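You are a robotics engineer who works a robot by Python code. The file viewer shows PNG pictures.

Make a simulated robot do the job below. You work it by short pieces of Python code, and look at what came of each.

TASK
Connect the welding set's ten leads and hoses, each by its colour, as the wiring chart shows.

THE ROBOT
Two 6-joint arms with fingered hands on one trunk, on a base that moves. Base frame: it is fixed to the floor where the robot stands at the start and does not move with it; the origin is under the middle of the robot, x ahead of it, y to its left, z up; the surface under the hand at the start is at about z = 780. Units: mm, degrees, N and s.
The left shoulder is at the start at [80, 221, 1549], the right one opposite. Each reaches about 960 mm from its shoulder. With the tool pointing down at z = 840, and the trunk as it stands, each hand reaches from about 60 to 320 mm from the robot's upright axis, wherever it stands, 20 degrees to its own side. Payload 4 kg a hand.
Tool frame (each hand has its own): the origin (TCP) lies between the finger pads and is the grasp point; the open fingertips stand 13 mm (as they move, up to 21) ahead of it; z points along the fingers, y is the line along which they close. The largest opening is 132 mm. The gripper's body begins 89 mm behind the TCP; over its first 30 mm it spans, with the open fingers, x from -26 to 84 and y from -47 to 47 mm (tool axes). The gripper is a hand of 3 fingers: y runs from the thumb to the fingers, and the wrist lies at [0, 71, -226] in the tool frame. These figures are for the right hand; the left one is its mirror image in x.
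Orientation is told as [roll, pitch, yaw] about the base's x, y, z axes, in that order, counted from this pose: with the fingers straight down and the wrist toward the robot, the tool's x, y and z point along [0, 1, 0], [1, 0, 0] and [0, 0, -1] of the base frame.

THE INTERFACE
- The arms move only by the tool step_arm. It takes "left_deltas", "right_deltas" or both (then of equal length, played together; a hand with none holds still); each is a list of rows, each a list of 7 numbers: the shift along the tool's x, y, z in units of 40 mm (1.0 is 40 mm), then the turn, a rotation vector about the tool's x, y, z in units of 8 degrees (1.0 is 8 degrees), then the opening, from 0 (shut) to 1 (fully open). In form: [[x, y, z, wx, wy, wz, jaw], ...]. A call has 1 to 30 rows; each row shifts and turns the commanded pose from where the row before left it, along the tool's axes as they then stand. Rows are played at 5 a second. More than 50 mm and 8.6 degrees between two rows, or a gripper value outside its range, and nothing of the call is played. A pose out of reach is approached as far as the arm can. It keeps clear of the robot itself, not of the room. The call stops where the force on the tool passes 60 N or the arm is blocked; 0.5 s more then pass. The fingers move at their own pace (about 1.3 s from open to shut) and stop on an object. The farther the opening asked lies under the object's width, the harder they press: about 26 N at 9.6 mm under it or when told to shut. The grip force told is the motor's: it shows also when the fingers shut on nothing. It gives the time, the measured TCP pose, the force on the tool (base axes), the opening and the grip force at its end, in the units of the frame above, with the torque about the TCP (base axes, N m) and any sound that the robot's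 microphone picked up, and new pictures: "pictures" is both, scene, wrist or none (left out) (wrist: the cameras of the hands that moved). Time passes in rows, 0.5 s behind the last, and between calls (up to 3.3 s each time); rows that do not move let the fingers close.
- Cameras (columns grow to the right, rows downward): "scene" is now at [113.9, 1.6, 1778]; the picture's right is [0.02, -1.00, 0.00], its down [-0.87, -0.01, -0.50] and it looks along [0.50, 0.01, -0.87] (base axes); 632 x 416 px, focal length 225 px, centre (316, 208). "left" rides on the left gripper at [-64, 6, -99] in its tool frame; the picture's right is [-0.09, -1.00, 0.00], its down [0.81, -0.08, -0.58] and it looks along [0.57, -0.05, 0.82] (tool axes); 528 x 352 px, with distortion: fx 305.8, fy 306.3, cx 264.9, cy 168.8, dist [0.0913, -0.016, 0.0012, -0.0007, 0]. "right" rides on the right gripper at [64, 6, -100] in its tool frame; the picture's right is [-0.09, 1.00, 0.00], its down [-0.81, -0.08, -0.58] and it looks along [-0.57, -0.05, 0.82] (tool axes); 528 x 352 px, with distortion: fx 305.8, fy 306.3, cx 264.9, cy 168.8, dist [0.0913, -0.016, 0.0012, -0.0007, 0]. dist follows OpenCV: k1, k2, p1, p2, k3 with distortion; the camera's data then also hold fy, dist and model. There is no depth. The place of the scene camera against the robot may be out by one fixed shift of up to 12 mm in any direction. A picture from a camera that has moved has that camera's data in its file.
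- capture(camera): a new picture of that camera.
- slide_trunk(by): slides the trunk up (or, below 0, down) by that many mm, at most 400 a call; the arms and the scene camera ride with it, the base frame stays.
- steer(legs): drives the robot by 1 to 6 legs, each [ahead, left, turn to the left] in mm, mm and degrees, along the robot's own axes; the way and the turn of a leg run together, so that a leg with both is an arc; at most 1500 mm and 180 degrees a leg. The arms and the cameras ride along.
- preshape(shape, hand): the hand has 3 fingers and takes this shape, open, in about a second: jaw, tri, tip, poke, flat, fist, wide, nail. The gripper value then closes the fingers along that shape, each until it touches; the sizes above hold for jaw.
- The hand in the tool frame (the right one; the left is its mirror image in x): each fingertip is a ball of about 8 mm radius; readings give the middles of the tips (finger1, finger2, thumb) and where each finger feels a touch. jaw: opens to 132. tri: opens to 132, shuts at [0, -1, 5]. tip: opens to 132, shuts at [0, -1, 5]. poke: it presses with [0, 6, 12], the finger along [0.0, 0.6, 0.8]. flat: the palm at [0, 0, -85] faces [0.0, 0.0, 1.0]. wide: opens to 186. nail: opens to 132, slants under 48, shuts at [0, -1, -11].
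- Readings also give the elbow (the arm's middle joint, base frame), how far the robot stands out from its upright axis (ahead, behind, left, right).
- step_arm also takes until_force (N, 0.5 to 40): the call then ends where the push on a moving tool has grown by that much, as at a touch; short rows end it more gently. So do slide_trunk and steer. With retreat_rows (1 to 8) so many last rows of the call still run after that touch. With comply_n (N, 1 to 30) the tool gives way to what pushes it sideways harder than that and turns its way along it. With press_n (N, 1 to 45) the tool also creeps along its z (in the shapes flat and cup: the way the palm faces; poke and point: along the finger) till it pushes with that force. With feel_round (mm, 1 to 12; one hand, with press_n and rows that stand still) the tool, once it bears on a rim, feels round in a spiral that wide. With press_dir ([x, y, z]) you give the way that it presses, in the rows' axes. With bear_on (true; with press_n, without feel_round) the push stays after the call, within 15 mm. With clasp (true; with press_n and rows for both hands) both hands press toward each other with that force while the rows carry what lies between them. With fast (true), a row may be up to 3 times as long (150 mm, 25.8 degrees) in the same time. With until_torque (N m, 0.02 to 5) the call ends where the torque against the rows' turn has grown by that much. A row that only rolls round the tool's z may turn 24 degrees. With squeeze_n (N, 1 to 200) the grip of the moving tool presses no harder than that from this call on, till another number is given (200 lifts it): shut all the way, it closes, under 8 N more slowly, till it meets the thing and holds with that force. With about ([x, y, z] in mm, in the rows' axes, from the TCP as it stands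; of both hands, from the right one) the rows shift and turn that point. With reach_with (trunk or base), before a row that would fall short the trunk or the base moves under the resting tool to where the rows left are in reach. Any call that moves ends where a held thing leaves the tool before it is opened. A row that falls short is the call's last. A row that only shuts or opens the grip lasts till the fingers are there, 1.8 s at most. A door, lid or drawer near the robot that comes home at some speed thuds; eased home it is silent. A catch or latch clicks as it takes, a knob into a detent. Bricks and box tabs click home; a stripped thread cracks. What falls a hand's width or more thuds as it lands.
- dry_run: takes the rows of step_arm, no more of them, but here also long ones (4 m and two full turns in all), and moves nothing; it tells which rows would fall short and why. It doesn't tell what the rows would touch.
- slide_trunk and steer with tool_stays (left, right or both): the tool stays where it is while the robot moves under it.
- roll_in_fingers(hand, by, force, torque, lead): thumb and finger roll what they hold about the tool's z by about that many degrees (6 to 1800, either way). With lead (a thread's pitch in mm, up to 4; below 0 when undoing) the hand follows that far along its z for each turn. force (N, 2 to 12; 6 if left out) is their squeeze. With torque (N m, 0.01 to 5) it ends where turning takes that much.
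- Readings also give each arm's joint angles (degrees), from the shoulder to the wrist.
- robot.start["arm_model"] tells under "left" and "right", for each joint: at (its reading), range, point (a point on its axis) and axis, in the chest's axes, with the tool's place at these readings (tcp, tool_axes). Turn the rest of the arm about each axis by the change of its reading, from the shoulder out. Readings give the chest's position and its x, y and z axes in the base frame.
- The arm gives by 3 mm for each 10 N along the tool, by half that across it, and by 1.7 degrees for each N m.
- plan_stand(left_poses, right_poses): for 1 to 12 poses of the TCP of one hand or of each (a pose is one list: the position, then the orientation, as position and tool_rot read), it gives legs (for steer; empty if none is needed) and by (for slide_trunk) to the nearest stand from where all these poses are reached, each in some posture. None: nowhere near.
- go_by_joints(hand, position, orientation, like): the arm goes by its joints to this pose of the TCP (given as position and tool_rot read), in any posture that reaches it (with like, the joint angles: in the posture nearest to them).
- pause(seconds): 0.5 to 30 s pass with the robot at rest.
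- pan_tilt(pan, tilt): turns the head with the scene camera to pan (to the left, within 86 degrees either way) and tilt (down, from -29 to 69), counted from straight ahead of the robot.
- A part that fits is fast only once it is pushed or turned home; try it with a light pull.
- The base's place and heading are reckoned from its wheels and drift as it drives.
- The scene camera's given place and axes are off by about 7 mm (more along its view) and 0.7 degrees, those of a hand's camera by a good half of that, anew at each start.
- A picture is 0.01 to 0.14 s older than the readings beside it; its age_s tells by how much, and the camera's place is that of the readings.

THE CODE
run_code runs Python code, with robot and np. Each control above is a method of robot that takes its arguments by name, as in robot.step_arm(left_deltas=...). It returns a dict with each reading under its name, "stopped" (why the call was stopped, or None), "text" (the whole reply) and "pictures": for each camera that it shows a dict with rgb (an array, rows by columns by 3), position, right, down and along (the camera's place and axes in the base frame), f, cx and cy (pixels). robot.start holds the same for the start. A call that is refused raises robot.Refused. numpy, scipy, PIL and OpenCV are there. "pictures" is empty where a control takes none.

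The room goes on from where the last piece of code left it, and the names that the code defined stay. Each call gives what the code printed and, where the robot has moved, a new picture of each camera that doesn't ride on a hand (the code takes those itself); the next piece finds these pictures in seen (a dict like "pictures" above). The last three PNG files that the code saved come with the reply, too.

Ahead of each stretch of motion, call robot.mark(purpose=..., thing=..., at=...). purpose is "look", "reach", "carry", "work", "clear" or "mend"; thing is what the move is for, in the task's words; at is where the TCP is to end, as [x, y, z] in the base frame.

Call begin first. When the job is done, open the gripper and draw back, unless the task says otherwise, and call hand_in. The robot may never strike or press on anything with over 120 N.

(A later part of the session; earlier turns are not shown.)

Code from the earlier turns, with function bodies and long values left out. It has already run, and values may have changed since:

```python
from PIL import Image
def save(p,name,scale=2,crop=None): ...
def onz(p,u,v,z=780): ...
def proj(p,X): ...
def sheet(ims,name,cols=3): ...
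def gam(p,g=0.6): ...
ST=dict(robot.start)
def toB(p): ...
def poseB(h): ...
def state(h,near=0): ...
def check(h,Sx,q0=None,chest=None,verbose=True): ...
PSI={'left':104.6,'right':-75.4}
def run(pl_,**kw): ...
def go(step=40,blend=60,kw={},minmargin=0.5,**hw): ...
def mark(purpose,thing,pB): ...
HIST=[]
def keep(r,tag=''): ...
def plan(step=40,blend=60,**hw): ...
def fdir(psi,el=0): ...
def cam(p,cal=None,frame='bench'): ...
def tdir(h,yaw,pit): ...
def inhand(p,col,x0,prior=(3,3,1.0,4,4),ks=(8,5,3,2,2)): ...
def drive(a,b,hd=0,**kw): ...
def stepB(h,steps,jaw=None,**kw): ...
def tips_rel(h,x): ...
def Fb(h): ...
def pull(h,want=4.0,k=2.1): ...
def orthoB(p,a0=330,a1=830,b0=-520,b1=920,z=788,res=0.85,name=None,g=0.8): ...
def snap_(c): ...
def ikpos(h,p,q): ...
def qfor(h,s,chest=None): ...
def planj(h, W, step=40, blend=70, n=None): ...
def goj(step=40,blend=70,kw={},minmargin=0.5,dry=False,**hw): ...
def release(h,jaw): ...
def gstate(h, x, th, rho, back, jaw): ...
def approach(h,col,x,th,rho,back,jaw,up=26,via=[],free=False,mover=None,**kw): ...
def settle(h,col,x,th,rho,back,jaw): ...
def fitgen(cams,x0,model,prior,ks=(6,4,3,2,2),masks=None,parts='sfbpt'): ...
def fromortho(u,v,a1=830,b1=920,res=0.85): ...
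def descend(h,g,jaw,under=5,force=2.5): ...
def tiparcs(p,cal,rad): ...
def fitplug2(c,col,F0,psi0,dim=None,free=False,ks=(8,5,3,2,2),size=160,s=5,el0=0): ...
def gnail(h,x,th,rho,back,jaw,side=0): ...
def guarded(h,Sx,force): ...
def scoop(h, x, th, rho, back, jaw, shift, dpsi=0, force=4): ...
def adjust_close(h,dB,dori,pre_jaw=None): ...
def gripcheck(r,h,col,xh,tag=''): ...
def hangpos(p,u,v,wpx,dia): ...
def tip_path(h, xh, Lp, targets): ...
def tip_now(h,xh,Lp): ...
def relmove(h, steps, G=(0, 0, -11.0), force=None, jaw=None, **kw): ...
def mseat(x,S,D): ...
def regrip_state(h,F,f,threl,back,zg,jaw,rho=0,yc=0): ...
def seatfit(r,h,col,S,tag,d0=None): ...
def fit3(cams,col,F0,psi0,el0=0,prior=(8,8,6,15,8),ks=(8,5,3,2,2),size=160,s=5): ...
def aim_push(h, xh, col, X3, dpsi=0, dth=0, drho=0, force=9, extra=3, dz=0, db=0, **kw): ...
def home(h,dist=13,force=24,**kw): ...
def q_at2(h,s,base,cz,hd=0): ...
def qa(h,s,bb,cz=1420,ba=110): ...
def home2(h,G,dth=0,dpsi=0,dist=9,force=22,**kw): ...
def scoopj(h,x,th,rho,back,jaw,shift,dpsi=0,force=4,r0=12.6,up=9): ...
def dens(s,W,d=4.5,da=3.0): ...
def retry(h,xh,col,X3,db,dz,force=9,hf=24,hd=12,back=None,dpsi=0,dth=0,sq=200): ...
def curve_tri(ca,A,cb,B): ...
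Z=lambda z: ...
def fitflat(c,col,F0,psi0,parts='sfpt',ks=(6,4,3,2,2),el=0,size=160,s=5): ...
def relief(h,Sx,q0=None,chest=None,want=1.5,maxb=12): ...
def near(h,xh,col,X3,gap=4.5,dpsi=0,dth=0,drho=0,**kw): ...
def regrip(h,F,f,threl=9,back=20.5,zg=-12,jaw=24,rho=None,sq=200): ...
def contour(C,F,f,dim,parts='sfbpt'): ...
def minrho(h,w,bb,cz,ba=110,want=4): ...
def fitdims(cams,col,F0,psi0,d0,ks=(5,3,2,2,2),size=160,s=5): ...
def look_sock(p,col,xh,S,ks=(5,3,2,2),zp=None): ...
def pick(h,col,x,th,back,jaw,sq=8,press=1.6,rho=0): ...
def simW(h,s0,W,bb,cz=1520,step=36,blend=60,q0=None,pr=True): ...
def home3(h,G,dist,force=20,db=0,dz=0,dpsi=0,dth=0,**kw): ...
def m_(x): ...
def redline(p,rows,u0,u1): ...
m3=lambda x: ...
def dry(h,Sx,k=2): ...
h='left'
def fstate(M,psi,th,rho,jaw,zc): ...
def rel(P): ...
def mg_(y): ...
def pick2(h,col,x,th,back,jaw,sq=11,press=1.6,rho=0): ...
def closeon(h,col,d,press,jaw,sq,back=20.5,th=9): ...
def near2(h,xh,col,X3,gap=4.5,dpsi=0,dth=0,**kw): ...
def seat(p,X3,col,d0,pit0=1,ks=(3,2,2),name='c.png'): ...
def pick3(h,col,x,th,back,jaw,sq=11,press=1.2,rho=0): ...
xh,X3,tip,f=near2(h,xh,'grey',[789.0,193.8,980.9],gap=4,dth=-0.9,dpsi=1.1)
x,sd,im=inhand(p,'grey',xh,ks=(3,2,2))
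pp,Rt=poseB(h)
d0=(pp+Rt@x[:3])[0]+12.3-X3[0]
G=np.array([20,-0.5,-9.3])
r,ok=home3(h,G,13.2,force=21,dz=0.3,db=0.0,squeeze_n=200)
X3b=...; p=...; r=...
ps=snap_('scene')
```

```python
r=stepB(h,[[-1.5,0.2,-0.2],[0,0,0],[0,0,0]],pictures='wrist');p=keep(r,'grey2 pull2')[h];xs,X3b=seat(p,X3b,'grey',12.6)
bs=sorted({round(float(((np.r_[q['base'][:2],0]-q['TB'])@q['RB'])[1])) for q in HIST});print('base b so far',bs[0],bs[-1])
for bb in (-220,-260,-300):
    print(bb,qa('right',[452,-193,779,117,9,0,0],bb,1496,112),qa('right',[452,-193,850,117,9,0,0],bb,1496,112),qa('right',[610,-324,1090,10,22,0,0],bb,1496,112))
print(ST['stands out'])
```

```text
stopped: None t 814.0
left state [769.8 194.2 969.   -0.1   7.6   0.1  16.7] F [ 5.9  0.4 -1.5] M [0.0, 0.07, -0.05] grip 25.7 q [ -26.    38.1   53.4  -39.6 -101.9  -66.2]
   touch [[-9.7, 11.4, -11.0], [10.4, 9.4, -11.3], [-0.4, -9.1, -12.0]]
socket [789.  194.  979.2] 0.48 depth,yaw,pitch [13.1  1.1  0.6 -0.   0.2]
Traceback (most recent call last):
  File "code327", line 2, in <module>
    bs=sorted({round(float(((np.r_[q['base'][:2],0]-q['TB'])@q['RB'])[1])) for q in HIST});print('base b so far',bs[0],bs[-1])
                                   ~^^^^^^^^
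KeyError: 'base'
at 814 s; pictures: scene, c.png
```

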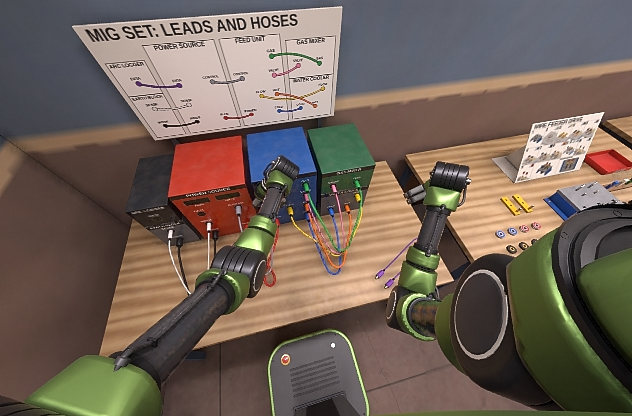

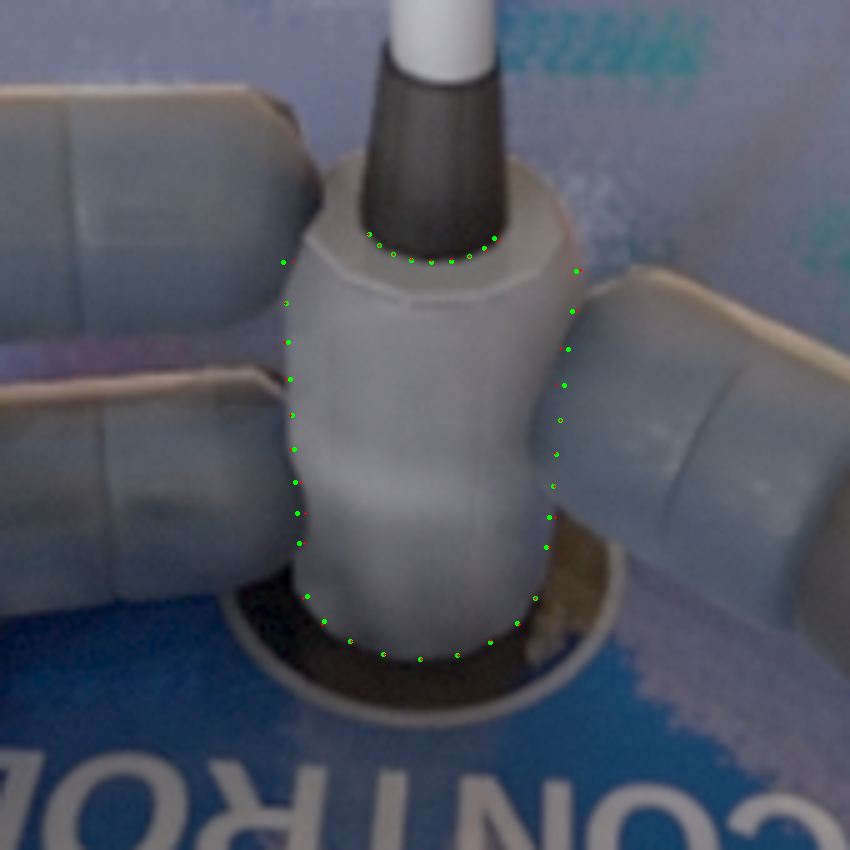

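```python
bs=sorted({round(float(((np.r_[q['base'][:2],0]-q['TB'])@q['RB'])[1])) for q in HIST if 'base' in q});print('base b so far',bs)
for bb in (-180,-220,-260,-300):
    print(bb,qa('right',[452,-193,779,117,9,0,0],bb,1496,112),qa('right',[452,-193,850,117,9,0,0],bb,1496,112),qa('right',[610,-324,1090,10,22,0,0],bb,1496,112))
print(ST['stands out'])
ps=snap_('scene');orthoB(ps,name='o.png',a0=-200,a1=900,b0=-1300,b1=300,z=780,res=1.4)
```

```text
base b so far [-216, -115, -106, -77, -76, -3, 0, 97, 109, 115, 152, 153, 168, 169, 230, 254, 417, 418, 454, 508, 592]
-180 ([-34, -16, 91, 4, -35, -172], 0) ([-34, -18, 105, 3, -46, -171], 1) ([-22, 2, 125, -46, -108, -93], 7)
-220 ([-41, -12, 88, -4, -35, -161], 11) ([-41, -15, 102, -3, -47, -162], 10) ([-28, 5, 122, -49, -111, -89], 4)
-260 ([-47, -8, 84, -10, -36, -151], 21) ([-46, -11, 99, -8, -48, -154], 18) ([-33, 8, 118, -50, -114, -85], 1)
-300 ([-51, -3, 79, -15, -37, -144], 28) ([-51, -6, 94, -12, -49, -148], 24) ([-38, 11, 114, -51, -116, -82], -1)
[685.0, 290.0, 315.0, 573.0]
at 814 s; pictures: o.png
```

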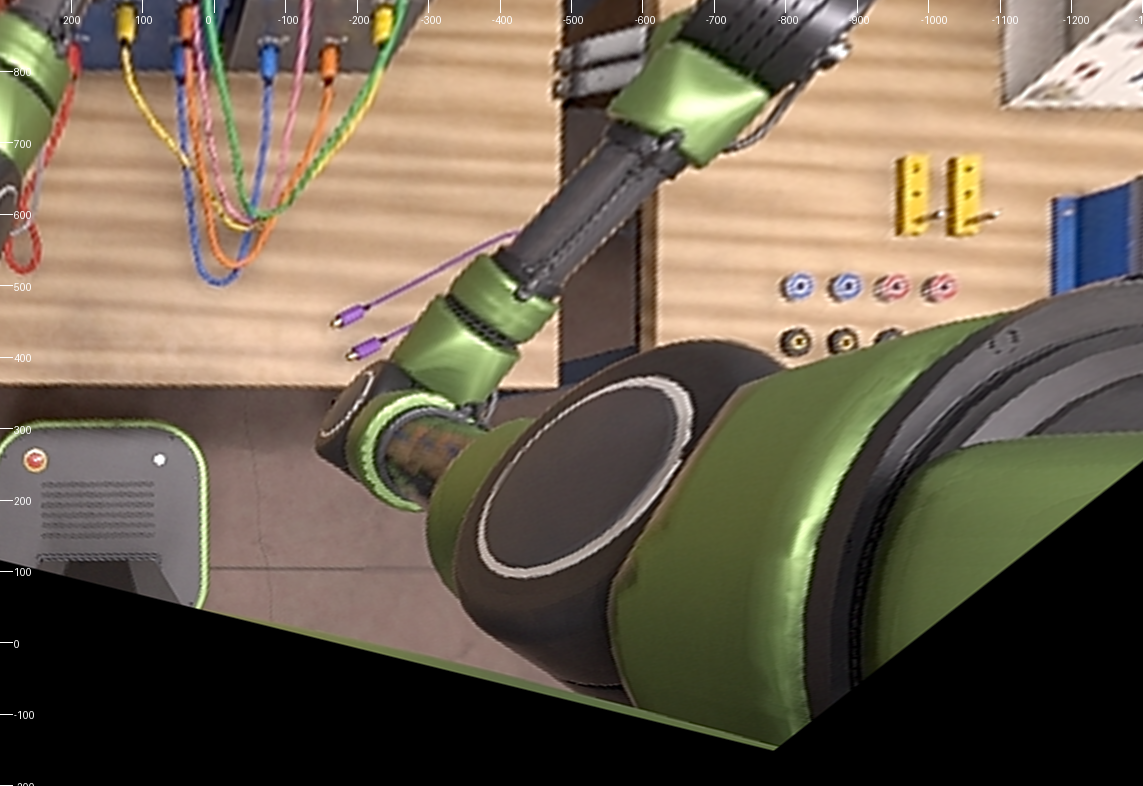

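```python
cands=[(k,((np.r_[q['base'][:2],0]-q['TB'])@q['RB'])[:2].round(),q['tag']) for k,q in enumerate(HIST) if 'base' in q and 'hand' not in q]
cs_=[c_ for c_ in cands if c_[1][1]<-100];print(cs_[:12])
k=cs_[-1][0] if cs_ else None
k=[c_ for c_ in cs_ if c_[1][1]<-200][0][0];save(gam(HIST[k],.6),'z.png',2)
cc=cam(ps);print(cc['position'])
save(gam(ps,.55),'s.png',4,crop=(250,250,500,416))
```

```text
[(63, array([ 113., -216.]), 'cap'), (66, array([ 113., -216.]), 'cap'), (212, array([ 115., -106.]), 'at yellow'), (217, array([ 114., -106.]), 'yellow up'), (219, array([ 114., -106.]), 'cap'), (221, array([ 114., -106.]), 'yellow down')]
[ 230.   145.5 1731. ]
at 814 s; pictures: z.png, s.png
```

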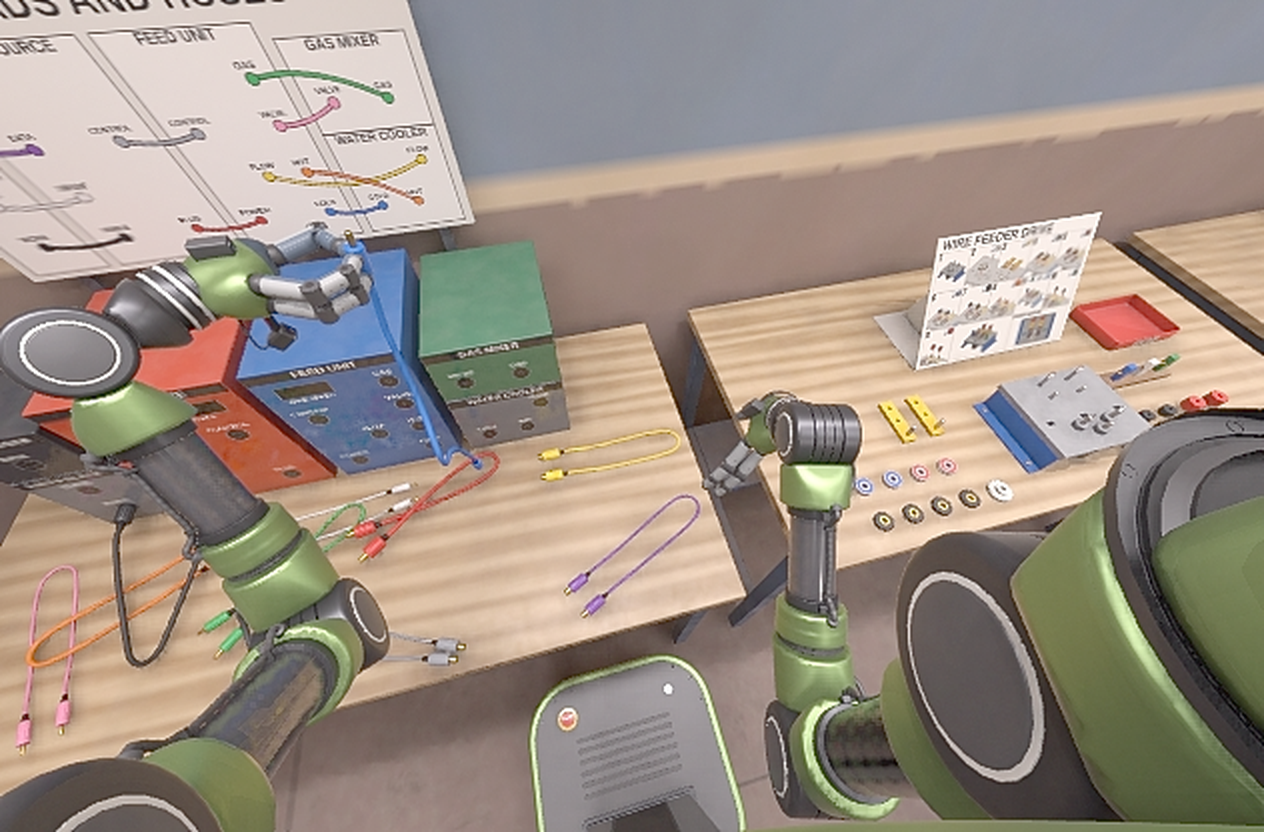

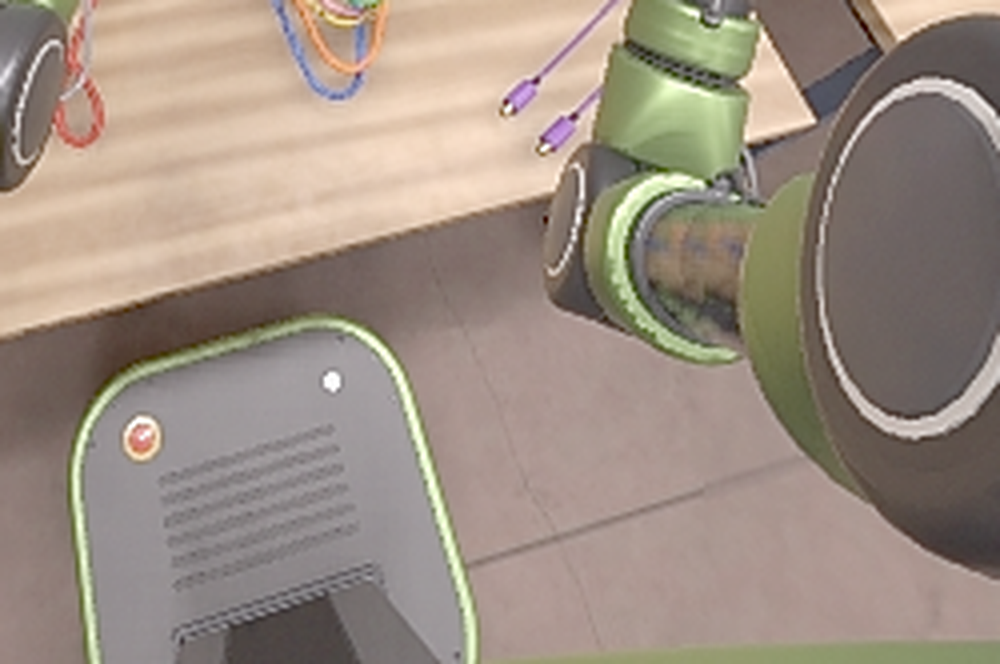

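```python
c66=cam(HIST[63])
print('leg feet',onz(c66,675/2,643/2,0),onz(c66,690/2,641/2,0),onz(c66,730/2,625/2,0))
for z in (150,250,350): print(z,'base front',onz(c66,620/2,660/2,z),'right',onz(c66,735/2,790/2,z),'left',onz(c66,533/2,800/2,z))
R='right'
for s_ in ([470,-190,1000,110,30,0,0],[500,-170,1200,85,60,0,0],[520,-150,1340,65,82,0,0],[520,-140,1420,55,88,0,0],[480,-120,1420,60,88,0,0],[560,-140,1420,45,88,0,0],[600,-120,1600,45,88,0,0]):
    print(s_[:5],qa(R,s_,-240,1496,112),qa(R,s_,-240,1534,112))
for bb in (480,520,560):
    print(bb,[qa(R,s_,bb,1496,112) for s_ in ([600,730,1400,50,88,0,0],[600,725,1345,50,88,0,0],[595,670,1265,42,76,0,0],[625,560,1160,22,55,0,0],[680,480,1050,5,28,0,0],[768,465,968,0,8,0,0])])
```

```text
leg feet [ 394.1 -426.6    0. ] [ 387.9 -476.6    0. ] [ 402.  -622.9    0. ]
150 base front [ 374.4 -238.6  150. ] right [  14.1 -460.3  150. ] left [119.4  48.8 150. ]
250 base front [ 364.5 -238.4  250. ] right [  28.1 -445.4  250. ] left [126.5  29.8 250. ]
350 base front [ 354.5 -238.3  350. ] right [  42.2 -430.6  350. ] left [133.5  10.8 350. ]
[470, -190, 1000, 110, 30] ([-29, -13, 122, 18, -63, -161], 11) ([-29, -14, 116, 19, -57, -163], 9)
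[500, -170, 1200, 85, 60] ([-25, -12, 142, 17, -64, -124], 5) ([-25, -16, 138, 18, -57, -127], 9)
[520, -150, 1340, 65, 82] ([-39, -8, 151, -16, -61, -85], -4) ([-39, -14, 148, -18, -52, -82], -1)
[520, -140, 1420, 55, 88] ([-51, 4, 154, -38, -74, -78], -7) ([-51, -4, 152, -40, -66, -71], -5)
[480, -120, 1420, 60, 88] ([-57, 2, 156, -39, -75, -78], -9) ([-57, -6, 154, -41, -67, -71], -7)
[560, -140, 1420, 45, 88] ([-53, 8, 148, -50, -76, -73], -1) ([-53, 2, 146, -52, -70, -66], 1)
[600, -120, 1600, 45, 88] ([-49, 46, 139, -44, -95, -94], 8) ([-49, 39, 141, -44, -91, -91], 6)
480 [([-59, 20, 122, -54, -68, -62], 25), ([-58, 14, 120, -57, -63, -54], 27), ([-59, 7, 123, -60, -73, -57], 24), ([-52, 6, 118, -60, -93, -61], 22), ([-37, 16, 97, -50, -108, -67], 7), ([-27, 40, 49, -39, -101, -64], 14)]
520 [([-55, 17, 129, -50, -68, -65], 18), ([-55, 10, 126, -53, -62, -57], 21), ([-55, 3, 128, -57, -72, -59], 19), ([-47, 2, 124, -58, -91, -64], 23), ([-33, 13, 102, -50, -105, -70], 10), ([-23, 36, 56, -40, -101, -68], 14)]
560 [([-51, 13, 134, -46, -68, -69], 13), ([-51, 5, 132, -49, -61, -61], 15), ([-51, -2, 133, -53, -69, -62], 14), ([-43, -3, 128, -55, -88, -66], 19), ([-28, 10, 106, -49, -103, -74], 12), ([-20, 33, 61, -41, -100, -73], 15)]
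at 814 s; pictures: none, as the robot has not moved
```

```python
cs_=[c_ for c_ in cands if c_[1][1]>440];print(cs_)
ims=[]
for k in (cs_[0][0],cs_[-1][0]): ims.append(Image.fromarray(gam(HIST[k],.55)['rgb']))
sheet(ims,'z.png',2)
print([(q['tag'],toB(q['tool'][0]).round()) for q in HIST if q.get('hand')=='left' and 'tool' in q and toB(q['tool'][0])[1]>800])
```

```text
[(13, array([109., 592.]), 'descend'), (34, array([110., 592.]), 'cap')]
[('park', array([ 601.,  888., 1051.])), ('hang', array([ 539.,  850., 1109.])), ('descend', array([ 539.,  849., 1109.])), ('pre MINUS', array([540., 849., 940.])), ('push MINUS', array([540., 849., 940.])), ('pull MINUS', array([540., 851., 940.])), ('cap', array([541., 850., 940.])), ('cap', array([ 442.,  897., 1053.])), ('cap', array([ 442.,  899., 1052.]))]
at 814 s; pictures: z.png
```

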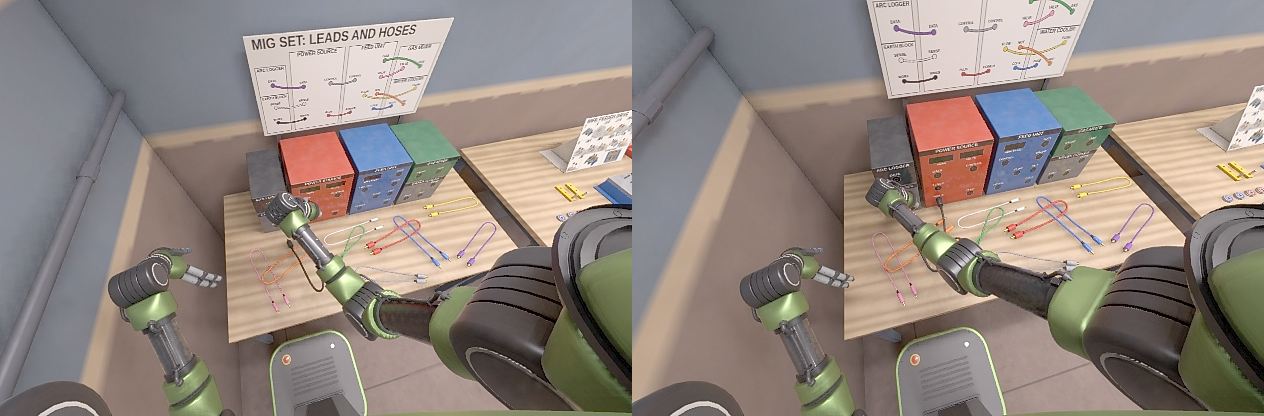

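```python
for s_ in ([560,-280,980,20,15,0,0],[540,-260,950,30,15,0,0],[540,-260,930,40,12,0,0],[560,-260,950,10,15,0,0]):
    print(s_[:5],[qa(R,s_,bb,1496,112) for bb in (168,60,-50,-150,-240)])
print(qa('left',[570,598,1060,-10,20,0,0],168,1496,112))
```

```text
[560, -280, 980, 20, 15] [([32, -5, 114, -15, -70, -136], 33), ([14, -11, 120, -26, -75, -120], 27), ([-7, -12, 121, -36, -86, -102], 26), ([-25, -8, 117, -41, -97, -89], 18), ([-38, -1, 110, -44, -105, -80], 10)]
[540, -260, 950, 30, 15] [([34, -10, 114, -7, -63, -147], 25), ([14, -17, 120, -21, -66, -127], 27), ([-9, -17, 120, -33, -77, -105], 27), ([-29, -12, 116, -40, -88, -90], 27), ([-42, -4, 108, -42, -97, -81], 18)]
[540, -260, 930, 40, 12] [([34, -9, 110, -1, -60, -160], 12), ([16, -16, 116, -15, -62, -139], 31), ([-7, -17, 117, -29, -70, -116], 30), ([-27, -12, 113, -37, -81, -100], 34), ([-40, -5, 106, -40, -90, -90], 25)]
[560, -260, 950, 10, 15] [([26, -7, 111, -25, -70, -120], 36), ([8, -12, 116, -34, -79, -103], 31), ([-13, -11, 115, -41, -91, -87], 24), ([-30, -5, 110, -43, -102, -75], 13), ([-41, 3, 101, -44, -109, -67], 6)]
([28, -3, 125, -21, -83, -125], 22)
at 814 s; pictures: none, as the robot has not moved
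```

```python
mark('clear','grey plug in the feed unit',[575,598,1060])
r=stepB('left',[[1.5,0,0]],jaw=30,pictures='none')
s=state('left',0)
WL=[[s[0]-8,s[1],s[2]+38,0,11,0,30],[690,260,1050,-3,18,0,36],[600,480,1065,-8,20,0,50],[575,598,1060,-10,20,0,60]]
WR=[[558,-262,945,30,14,0,40]]
pl_=plan(45,45,left=WL,right=WR)
for h_ in pl_: check(h_,pl_[h_][0]);assert dry(h_,pl_[h_][0])
r=run(pl_,pictures='none')
mark('reach','purple data lead plug',[452,-193,790])
r=drive(112,-243,tool_stays='right')
ps=keep(r,'at purple stand')['scene'];orthoB(ps,name='o.png',a0=330,a1=830,b0=-520,b1=300,res=0.65)
```

```text
stopped: None t 814.9
left state [767.7 193.9 968.5   0.    7.4   0.1  26.9] F [ 0.1  0.3 -0.3] M [0.03, 0.01, -0.02] grip 0.0 q [ -26.    38.1   53.2  -39.6 -101.9  -66.1]
   touch None
left rows 14 ik err 0.0 min margin 5.9 at 3 [ -24.6   19.    94.6  -45.8 -109.1  -79.5] end [  27.6   -1.9  124.1  -20.5  -82.9 -125.2] clear [  6.9  16.8  78.    4.4  51.4 311.8 189.5]
every row is in reach
right rows 14 ik err 0.0 min margin 27.0 at 13 [  31.4   -7.2  110.8   -9.6  -62.7 -145. ] end [  31.4   -7.2  110.8   -9.6  -62.7 -145. ] clear [217.1 238.2 276.3 178.  267.4 459.5 374.8]
every row is in reach
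stopped: None t 818.7
left state [ 574.3  598.8 1060.3   -9.9   20.     0.    60.1] F [-0.7 -0.2 -0.3] M [-0.0, -0.03, -0.01] grip 0.1 q [  27.8   -2.5  125.   -20.4  -83.1 -125.2]
right state [ 559.6 -260.4  945.1   29.9   14.     0.1   41.2] F [ 0.3  0.1 -0.3] M [-0.03, -0.01, -0.01] grip 0.1 q [  31.8   -7.4  111.3   -9.2  -62.9 -145.3]
stopped: None t 827.5
base [ 114.3 -250.9    0.2]
left state [ 576.9  179.9 1059.5   -9.9   20.     0.    60.1] F [-0.1 -0.   0.1] M [0.02, -0.01, -0.04] grip 0.0 q [  27.8   -2.5  125.1  -20.5  -83.1 -125.2]
right state [ 561.4 -268.5  945.2   29.9   14.     0.1   41.2] F [-0.1  0.1  0.1] M [-0.01, -0.0, -0.02] grip 0.0 q [-40.1  -1.7 105.4 -42.1 -96.3 -82.2]
at 827 s; pictures: scene, o.png
```

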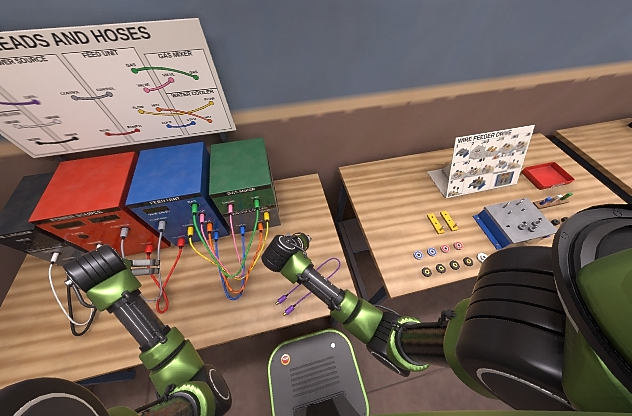

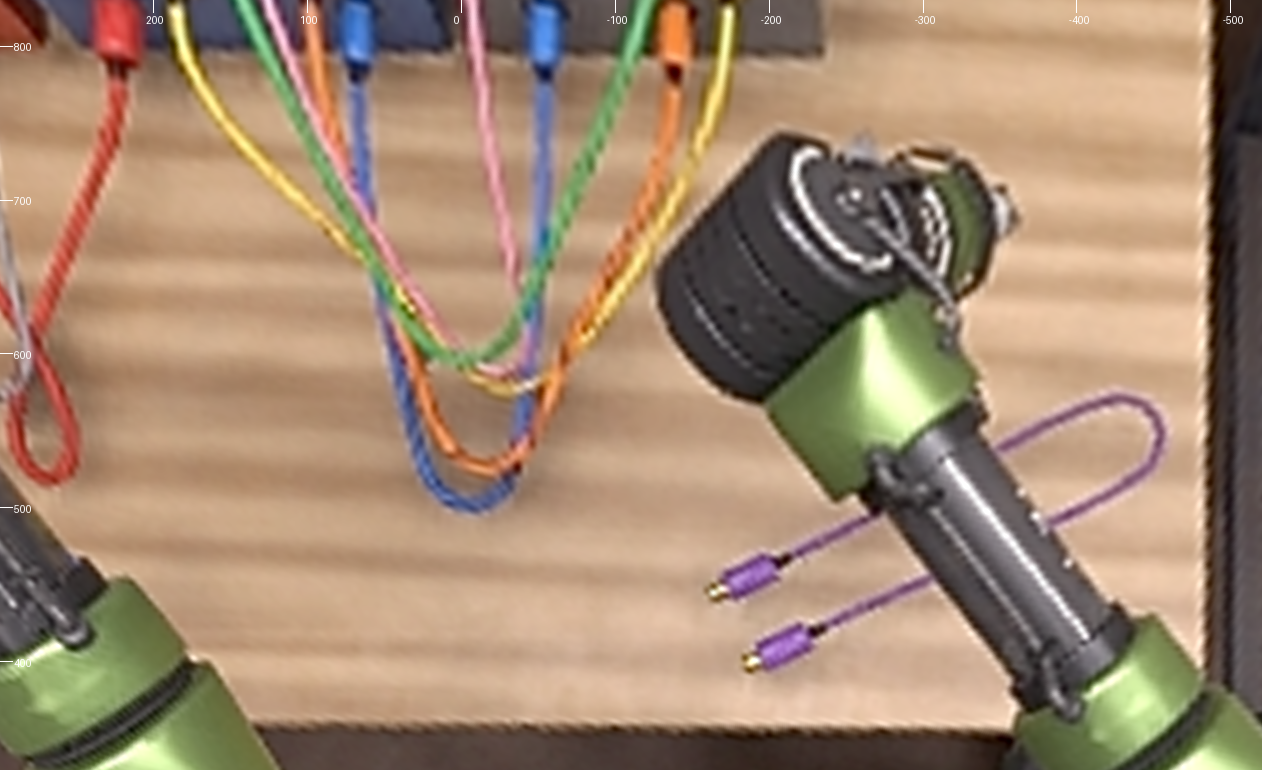

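```python
h='right';x=np.array([444,-174,789.5,117]);g=gnail(h,x,9,0,20.5,29);g2=g.copy();g2[2]+=32
W=[[490,-215,875,85,11,0,32],g2]
pl_=plan(40,50,right=W);check(h,pl_[h][0]);assert dry(h,pl_[h][0])
r=run(pl_,pictures='wrist')
p=keep(r,'purple above')[h];save(p,'r.png',2);c=cam(p)
x,im=fitflat(c,'purple',x[:2],x[3],ks=(12,8,5,3,2,2),size=150);print(x);im.save('z.png');tips_rel(h,x)
```

```text
right rows 15 ik err 0.0 min margin 17.9 at 14 [ -45.5  -10.    91.8   -7.8  -41.6 -154.1] end [ -45.5  -10.    91.8   -7.8  -41.6 -154.1] clear [223.7 241.2 282.6 212.3 266.6 545.3 414.8]
every row is in reach
stopped: None t 831.7
right state [ 451.6 -191.4  811.3  117.1    9.1    0.1   30.1] F [-0.3 -0.2  0.3] M [-0.02, -0.03, 0.01] grip 0.0 q [ -45.8  -10.6   92.4   -8.   -41.6 -153.8]
[ 442.  -176.1  789.5  115.5]
   along -33.4 side 19.8 up 30.6
   along -8.5 side 21.4 up 34.7
   along -19.7 side -25.9 up 33.5
at 832 s; pictures: scene, r.png, z.png
```

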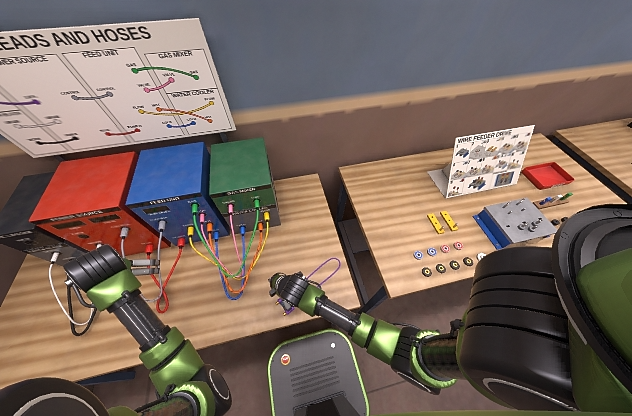

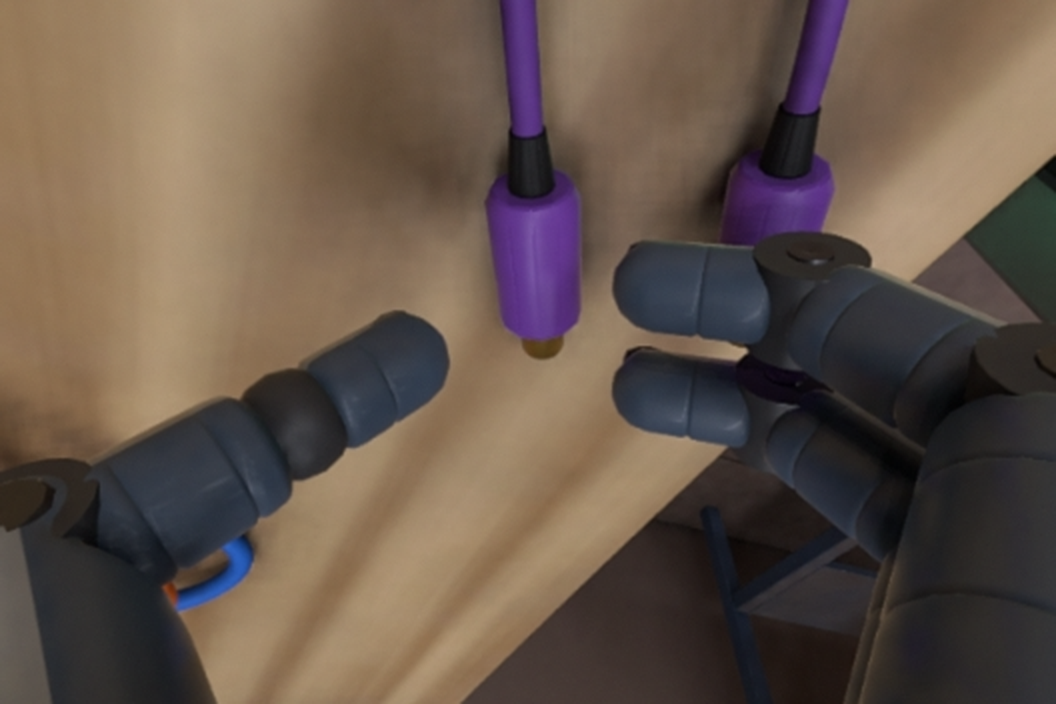

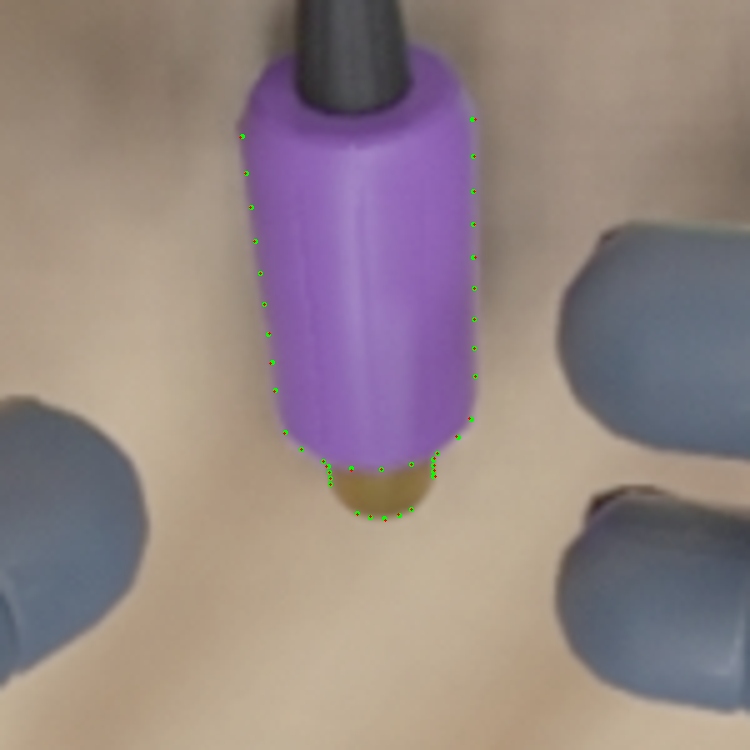

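```python
print('near plug rear',onz(c,787/2,165/2,789.5),'far rear',onz(c,531/2,187/2,789.5))
r,xe=scoop(h,x,9,0,21,29,-10,force=3.5)
p=keep(r,'at purple')[h];save(p,'r.png',2);c=cam(p)
x2,im=fitflat(c,'purple',xe[:2],xe[3],ks=(8,5,3,2,2),size=150);print(x2);im.save('z.png');tips_rel(h,x2)
```

```text
near plug rear [ 410.8 -229.9  789.5] far rear [ 456.8 -207.2  789.5]
stopped: stopped in row 15 (right hand): the force on the tool changed by as much as was asked; the commanded pose now lies on the row's line, as far along as the tool got t 835.2
   stopped in row 15 (right hand): the force on the tool changed by as much as was asked; the commanded pose now lies on the row's line, as far along as the tool got
right state [ 463.4 -187.9  780.1  115.6    8.7    0.1   29.4] F [-0.1 -0.3  1.2] M [0.01, -0.01, 0.0] grip 0.1 q [ -45.3   -7.5   84.1  -10.3  -36.6 -151.1]
   touch [[14.6, 17.0, -4.7], None, [5.4, -23.5, -0.4]]
[ 450.9 -172.2  789.5  112.3]
   along -35.2 side 15.8 up -0.5
   along -10.4 side 18.2 up 3.4
   along -20.2 side -29.5 up 2.3
at 835 s; pictures: scene, r.png, z.png
```

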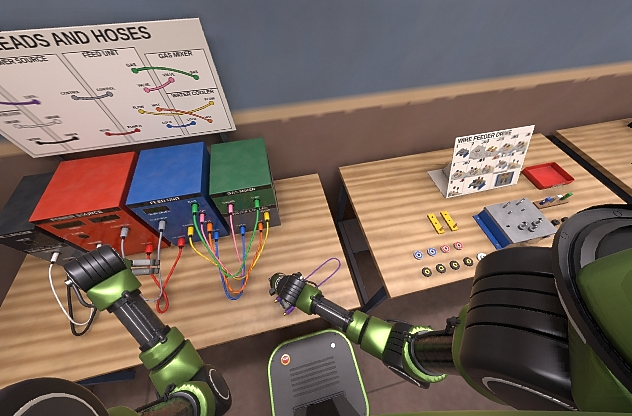

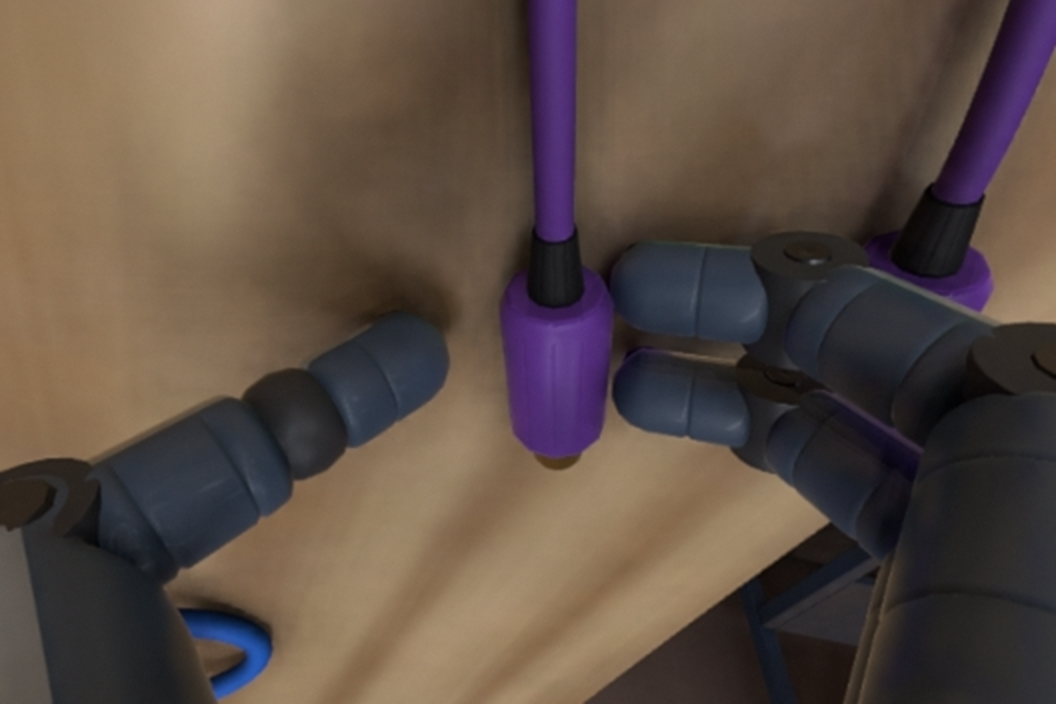

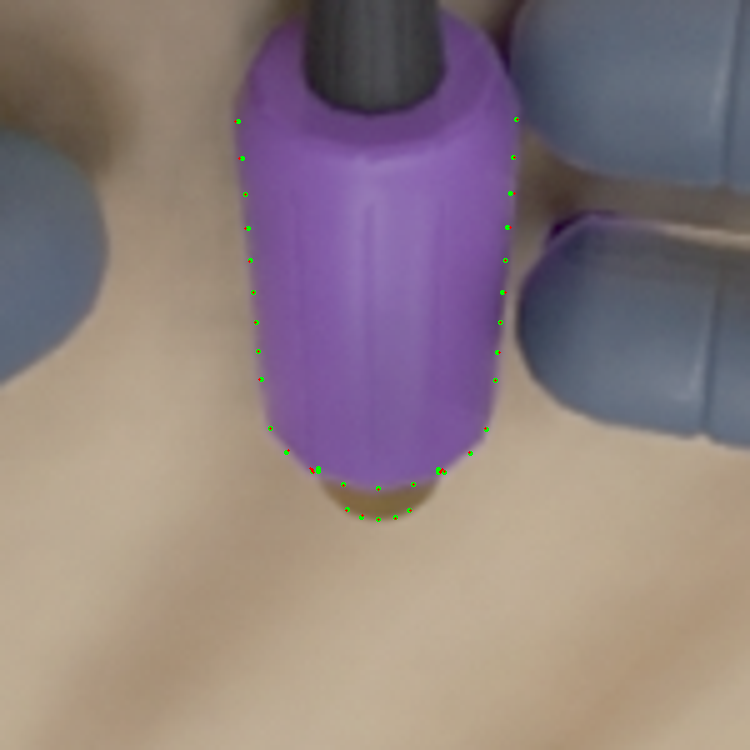

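```python
WA=[[470,-197,820,112,14,0,0],[520,-245,960,96,32,0,0],[605,-320,1120,60,58,0,0],[680,-335,1270,30,78,0,0],[695,-315,1400,20,88,0,0]]
WB=[[685,-280,1560,22,88,0,0],[630,-130,1600,40,88,0,0],[600,0,1570,50,88,0,0]]
pl_=plan(38,60,right=WA+WB);Q,e,mg=check(h,pl_[h][0])
for s_,q_ in zip(pl_[h][0][::2],Q[::2]): print(s_[:6],q_)
print(len(Q));dry(h,pl_[h][0])
```

```text
right rows 35 ik err 0.0 min margin 5.0 at 23 [-31.2  23.2 142.  -50.9 -82.3 -79.9] end [-58.6  44.  122.8 -49.2 -83.  -81.3] clear [235.9 266.4 262.2 177.6 297.  344.7 421.3]
[ 464.9 -189.9  789.   114.8    9.9    0.1] [ -44.    -8.    85.9   -8.2  -37.6 -152.4]
[ 480.6 -207.1  849.1  108.6   17.7    0. ] [ -36.   -11.7   98.4    2.6  -43.6 -157.2]
[ 504.1 -229.7  915.3  101.1   26.3    0. ] [ -26.4  -13.8  109.1   11.7  -50.1 -158.6]
[ 529.9 -253.6  977.4   91.7   35.     0. ] [ -17.7  -14.7  117.3   17.5  -54.4 -154.6]
[ 555.2 -276.1 1026.3   81.1   42.8    0. ] [ -11.5  -15.4  122.9   18.8  -54.7 -146.5]
[ 580.5 -298.4 1073.8   70.4   50.5    0. ] [  -7.1  -16.   127.7   17.3  -53.2 -136.3]
[ 606.2 -317.  1122.9   59.6   58.1    0. ] [  -5.5  -16.1  132.1   11.1  -50.8 -122.6]
[ 633.2 -325.6 1176.4   48.7   65.5    0. ] [  -8.5  -14.5  135.8   -3.2  -50.  -103.4]
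[ 660.6 -331.1 1231.4   37.8   72.8    0. ] [-14.1 -10.8 138.  -21.8 -53.1 -83.5]
[ 682.3 -329.7 1299.5   28.1   80.1    0. ] [-20.8  -3.9 139.5 -38.4 -61.1 -70.4]
[ 691.  -319.1 1372.    22.5   85.5    0. ] [-26.4   5.3 140.8 -47.8 -69.6 -68.4]
[ 692.1 -305.2 1444.4   20.6   87.9    0. ] [-30.   16.6 141.7 -51.  -77.8 -74.7]
[ 687.4 -288.7 1516.2   21.6   88.     0. ] [-32.4  30.  141.6 -51.1 -86.4 -84.7]
[ 671.2 -242.4 1568.4   26.5   88.     0. ] [-37.8  40.1 139.4 -51.4 -91.3 -90.9]
[ 646.8 -175.6 1587.6   34.5   88.     0. ] [-44.6  43.9 136.6 -50.2 -92.  -91.7]
[ 625.  -105.5 1592.1   41.7   88.     0. ] [-50.9  45.3 132.2 -49.3 -90.  -89.4]
[ 608.1  -35.1 1578.1   47.3   88.     0. ] [-56.3  44.3 126.3 -49.3 -85.5 -84.1]
[ 600.    0. 1570.   50.   88.    0.] [-58.6  44.  122.8 -49.2 -83.  -81.3]
35
every row is in reach
at 835 s; pictures: scene
```

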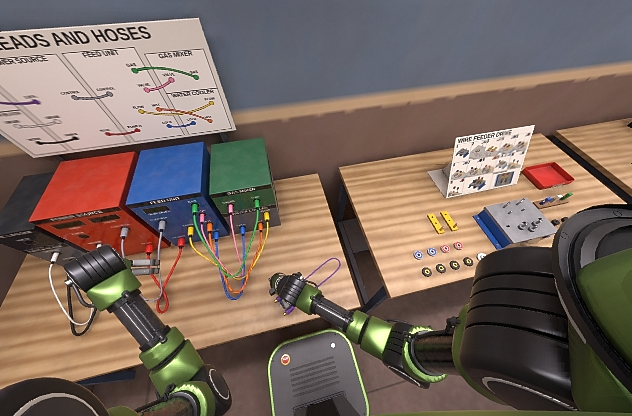

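```python
d=2.3*fdir(114)+2.5*fdir(204)
r=relmove(h,[[d[0],d[1],-1.2,-1,0,0,26]]+[[0,0,0,0,0,0,0]]*3,G=(0,0,-11),squeeze_n=11);PSI[h]=state(h,PSI[h])[3]
p=keep(r,'purple closed')[h];xh,sd,im=inhand(p,'purple',[-19.5,0,-9.5,0,8],prior=(4,4,3,5,4),ks=(4,3,2,2))
print('inhand',xh,ST[h+'_fingertips']);im.save('z2.png')
```

```text
stopped: None t 836.2
right state [ 460.4 -187.4  778.1  114.5    8.9    0.2   20.1] F [ 0.3 -0.4  0.4] M [-0.01, 0.04, 0.02] grip 7.8 q [ -46.2   -7.7   84.   -12.6  -36.7 -147.6]
   touch [[12.7, 10.1, -11.3], [-10.9, 10.4, -12.1], [-0.1, -8.5, -12.9]] tips [[12.7, 16.3, -11.6], [-11.6, 16.7, -12.0], [-0.2, -16.2, -14.3]] front 595.3
inhand [-19.1   0.2  -9.5  -1.6   8.6] [[12.7, 16.3, -11.6], [-11.6, 16.7, -12.0], [-0.2, -16.2, -14.3]]
at 836 s; pictures: scene, z2.png
```

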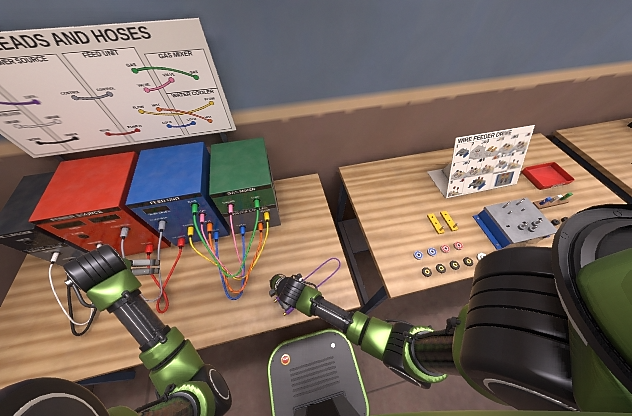

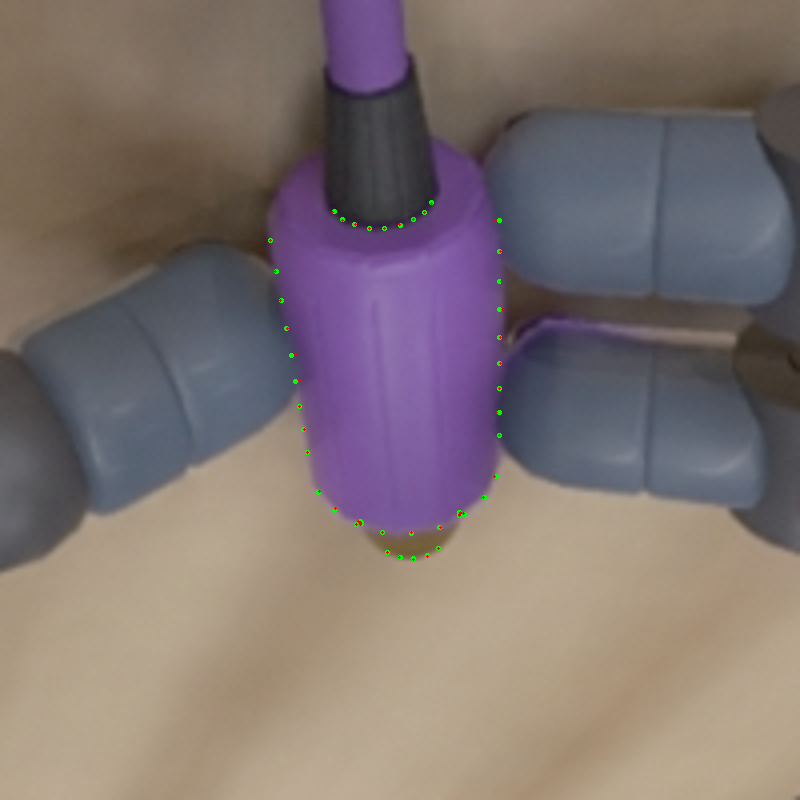

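```python
mark('carry','purple data lead plug to the power source DATA socket',[742,465,968])
WA[0]=[467,-197,820,111,14,0,0]
r=go(step=36,blend=60,right=WA,kw=dict(pictures='both',squeeze_n=11))
V=keep(r,'purple up');p=V[h]
xh1,sd,im=inhand(p,'purple',xh,prior=(4,4,3,5,5),ks=(4,3,2,2));print(xh1,ST['right_fingertips']);im.save('z2.png');save(V['scene'],'s.png',2)
```

```text
right rows 24 ik err 0.0 min margin 6.5 at 21 [-26.1   4.4 140.5 -47.7 -68.7 -67.8] end [-28.6   9.1 140.2 -52.2 -71.9 -67.6] clear [235.8 267.1 263.6 177.4 298.5 476.  432.3]
stopped: None t 841.6
right state [ 691.9 -315.7 1401.5   19.7   88.4    0.1   17.3] F [-1.1  0.5 -1.1] M [-0.04, -0.0, -0.02] grip 10.9 q [-29.4   8.3 141.6 -53.3 -72.1 -67.2]
[-19.    0.6  -8.   -0.8   9.6] [[12.7, 16.3, -11.6], [-11.8, 15.6, -10.7], [0.6, -16.1, -13.5]]
at 842 s; pictures: scene, z2.png, s.png
```

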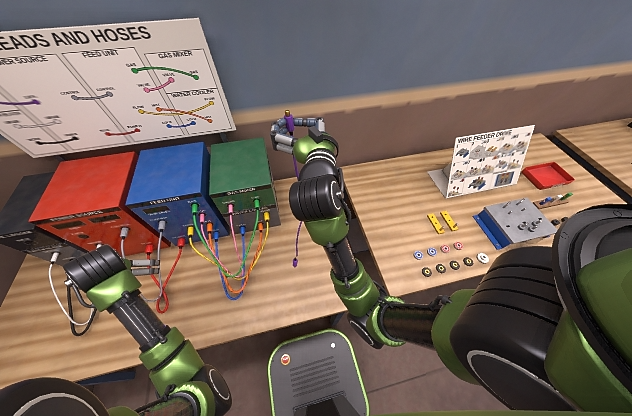

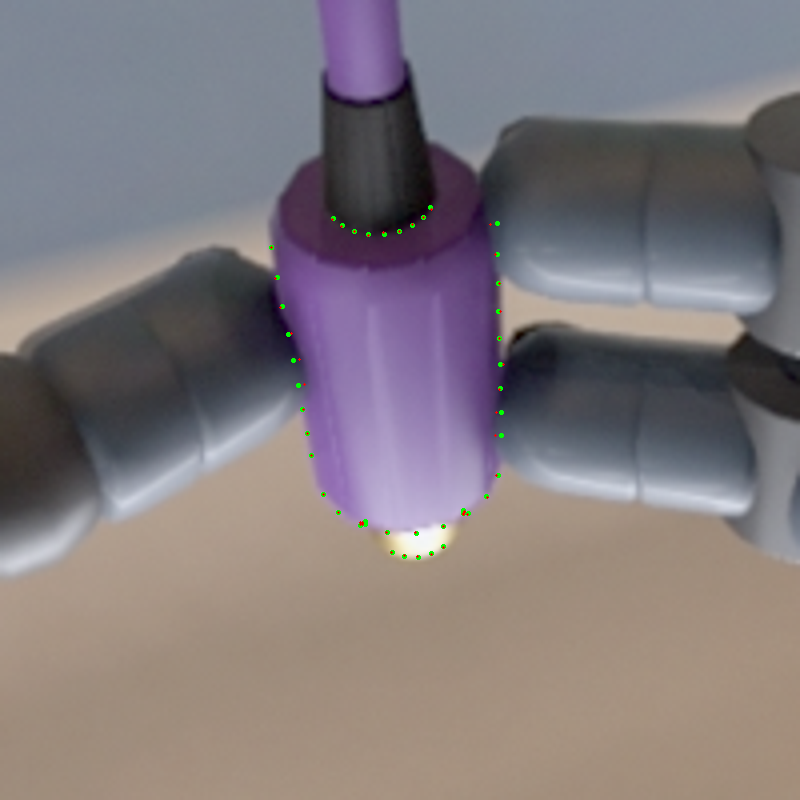

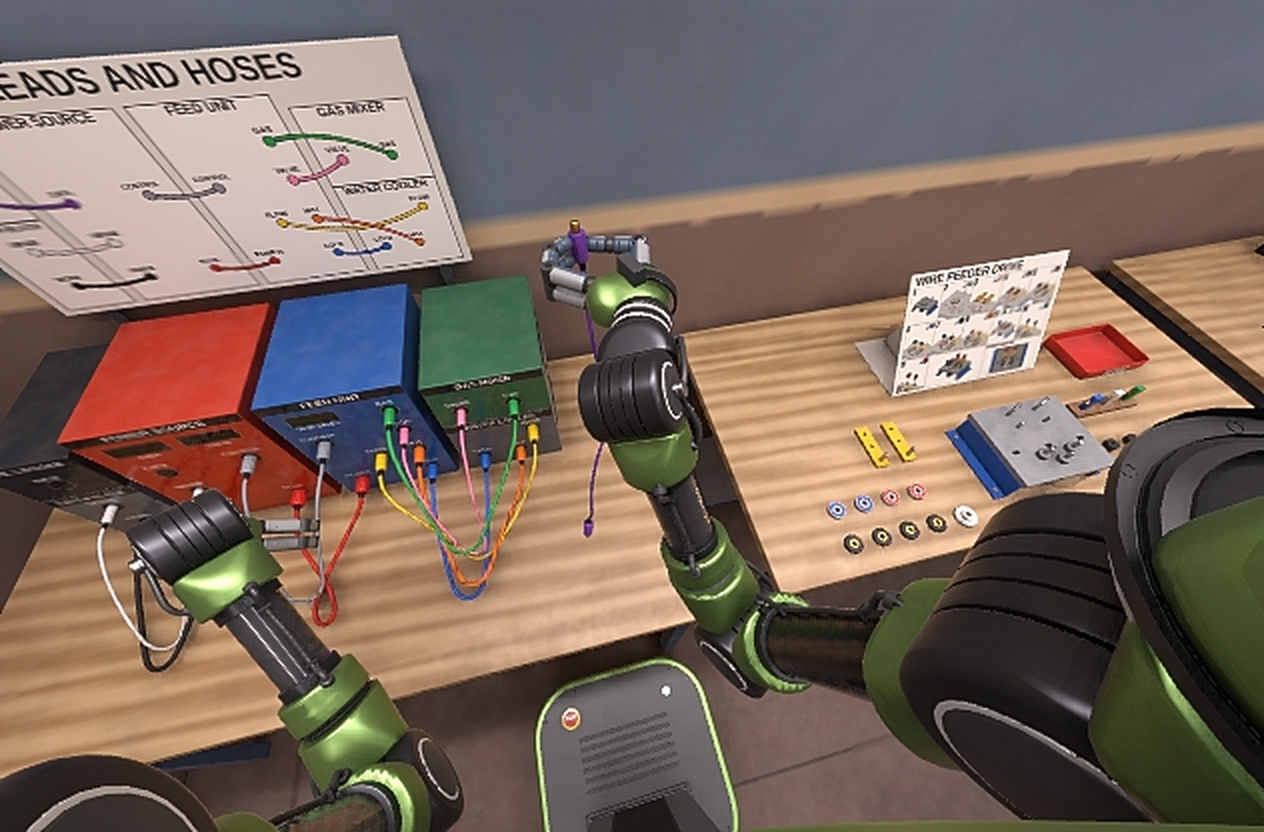

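```python
ps=snap_('scene');p=snap_('right')
xh1,sd,im=inhand(p,'purple',xh1,prior=(4,4,3,5,5),ks=(4,3,2,2));print(xh1,ST['right_fingertips'],ST['right_gripper_width'],ST['time'] if 'time' in ST else '')
save(ps,'s.png',4,crop=(200,90,400,320))
cc=cam(ps);print(proj(cc,np.array([[682,-319,850.]])))
```

```text
[-19.7   0.5  -7.8  -0.4   7.7] [[12.7, 16.3, -11.6], [-11.8, 15.6, -10.7], [0.6, -16.1, -13.5]] 17.3 841.6
[[301.7 235. ]]
at 845 s; pictures: s.png
```

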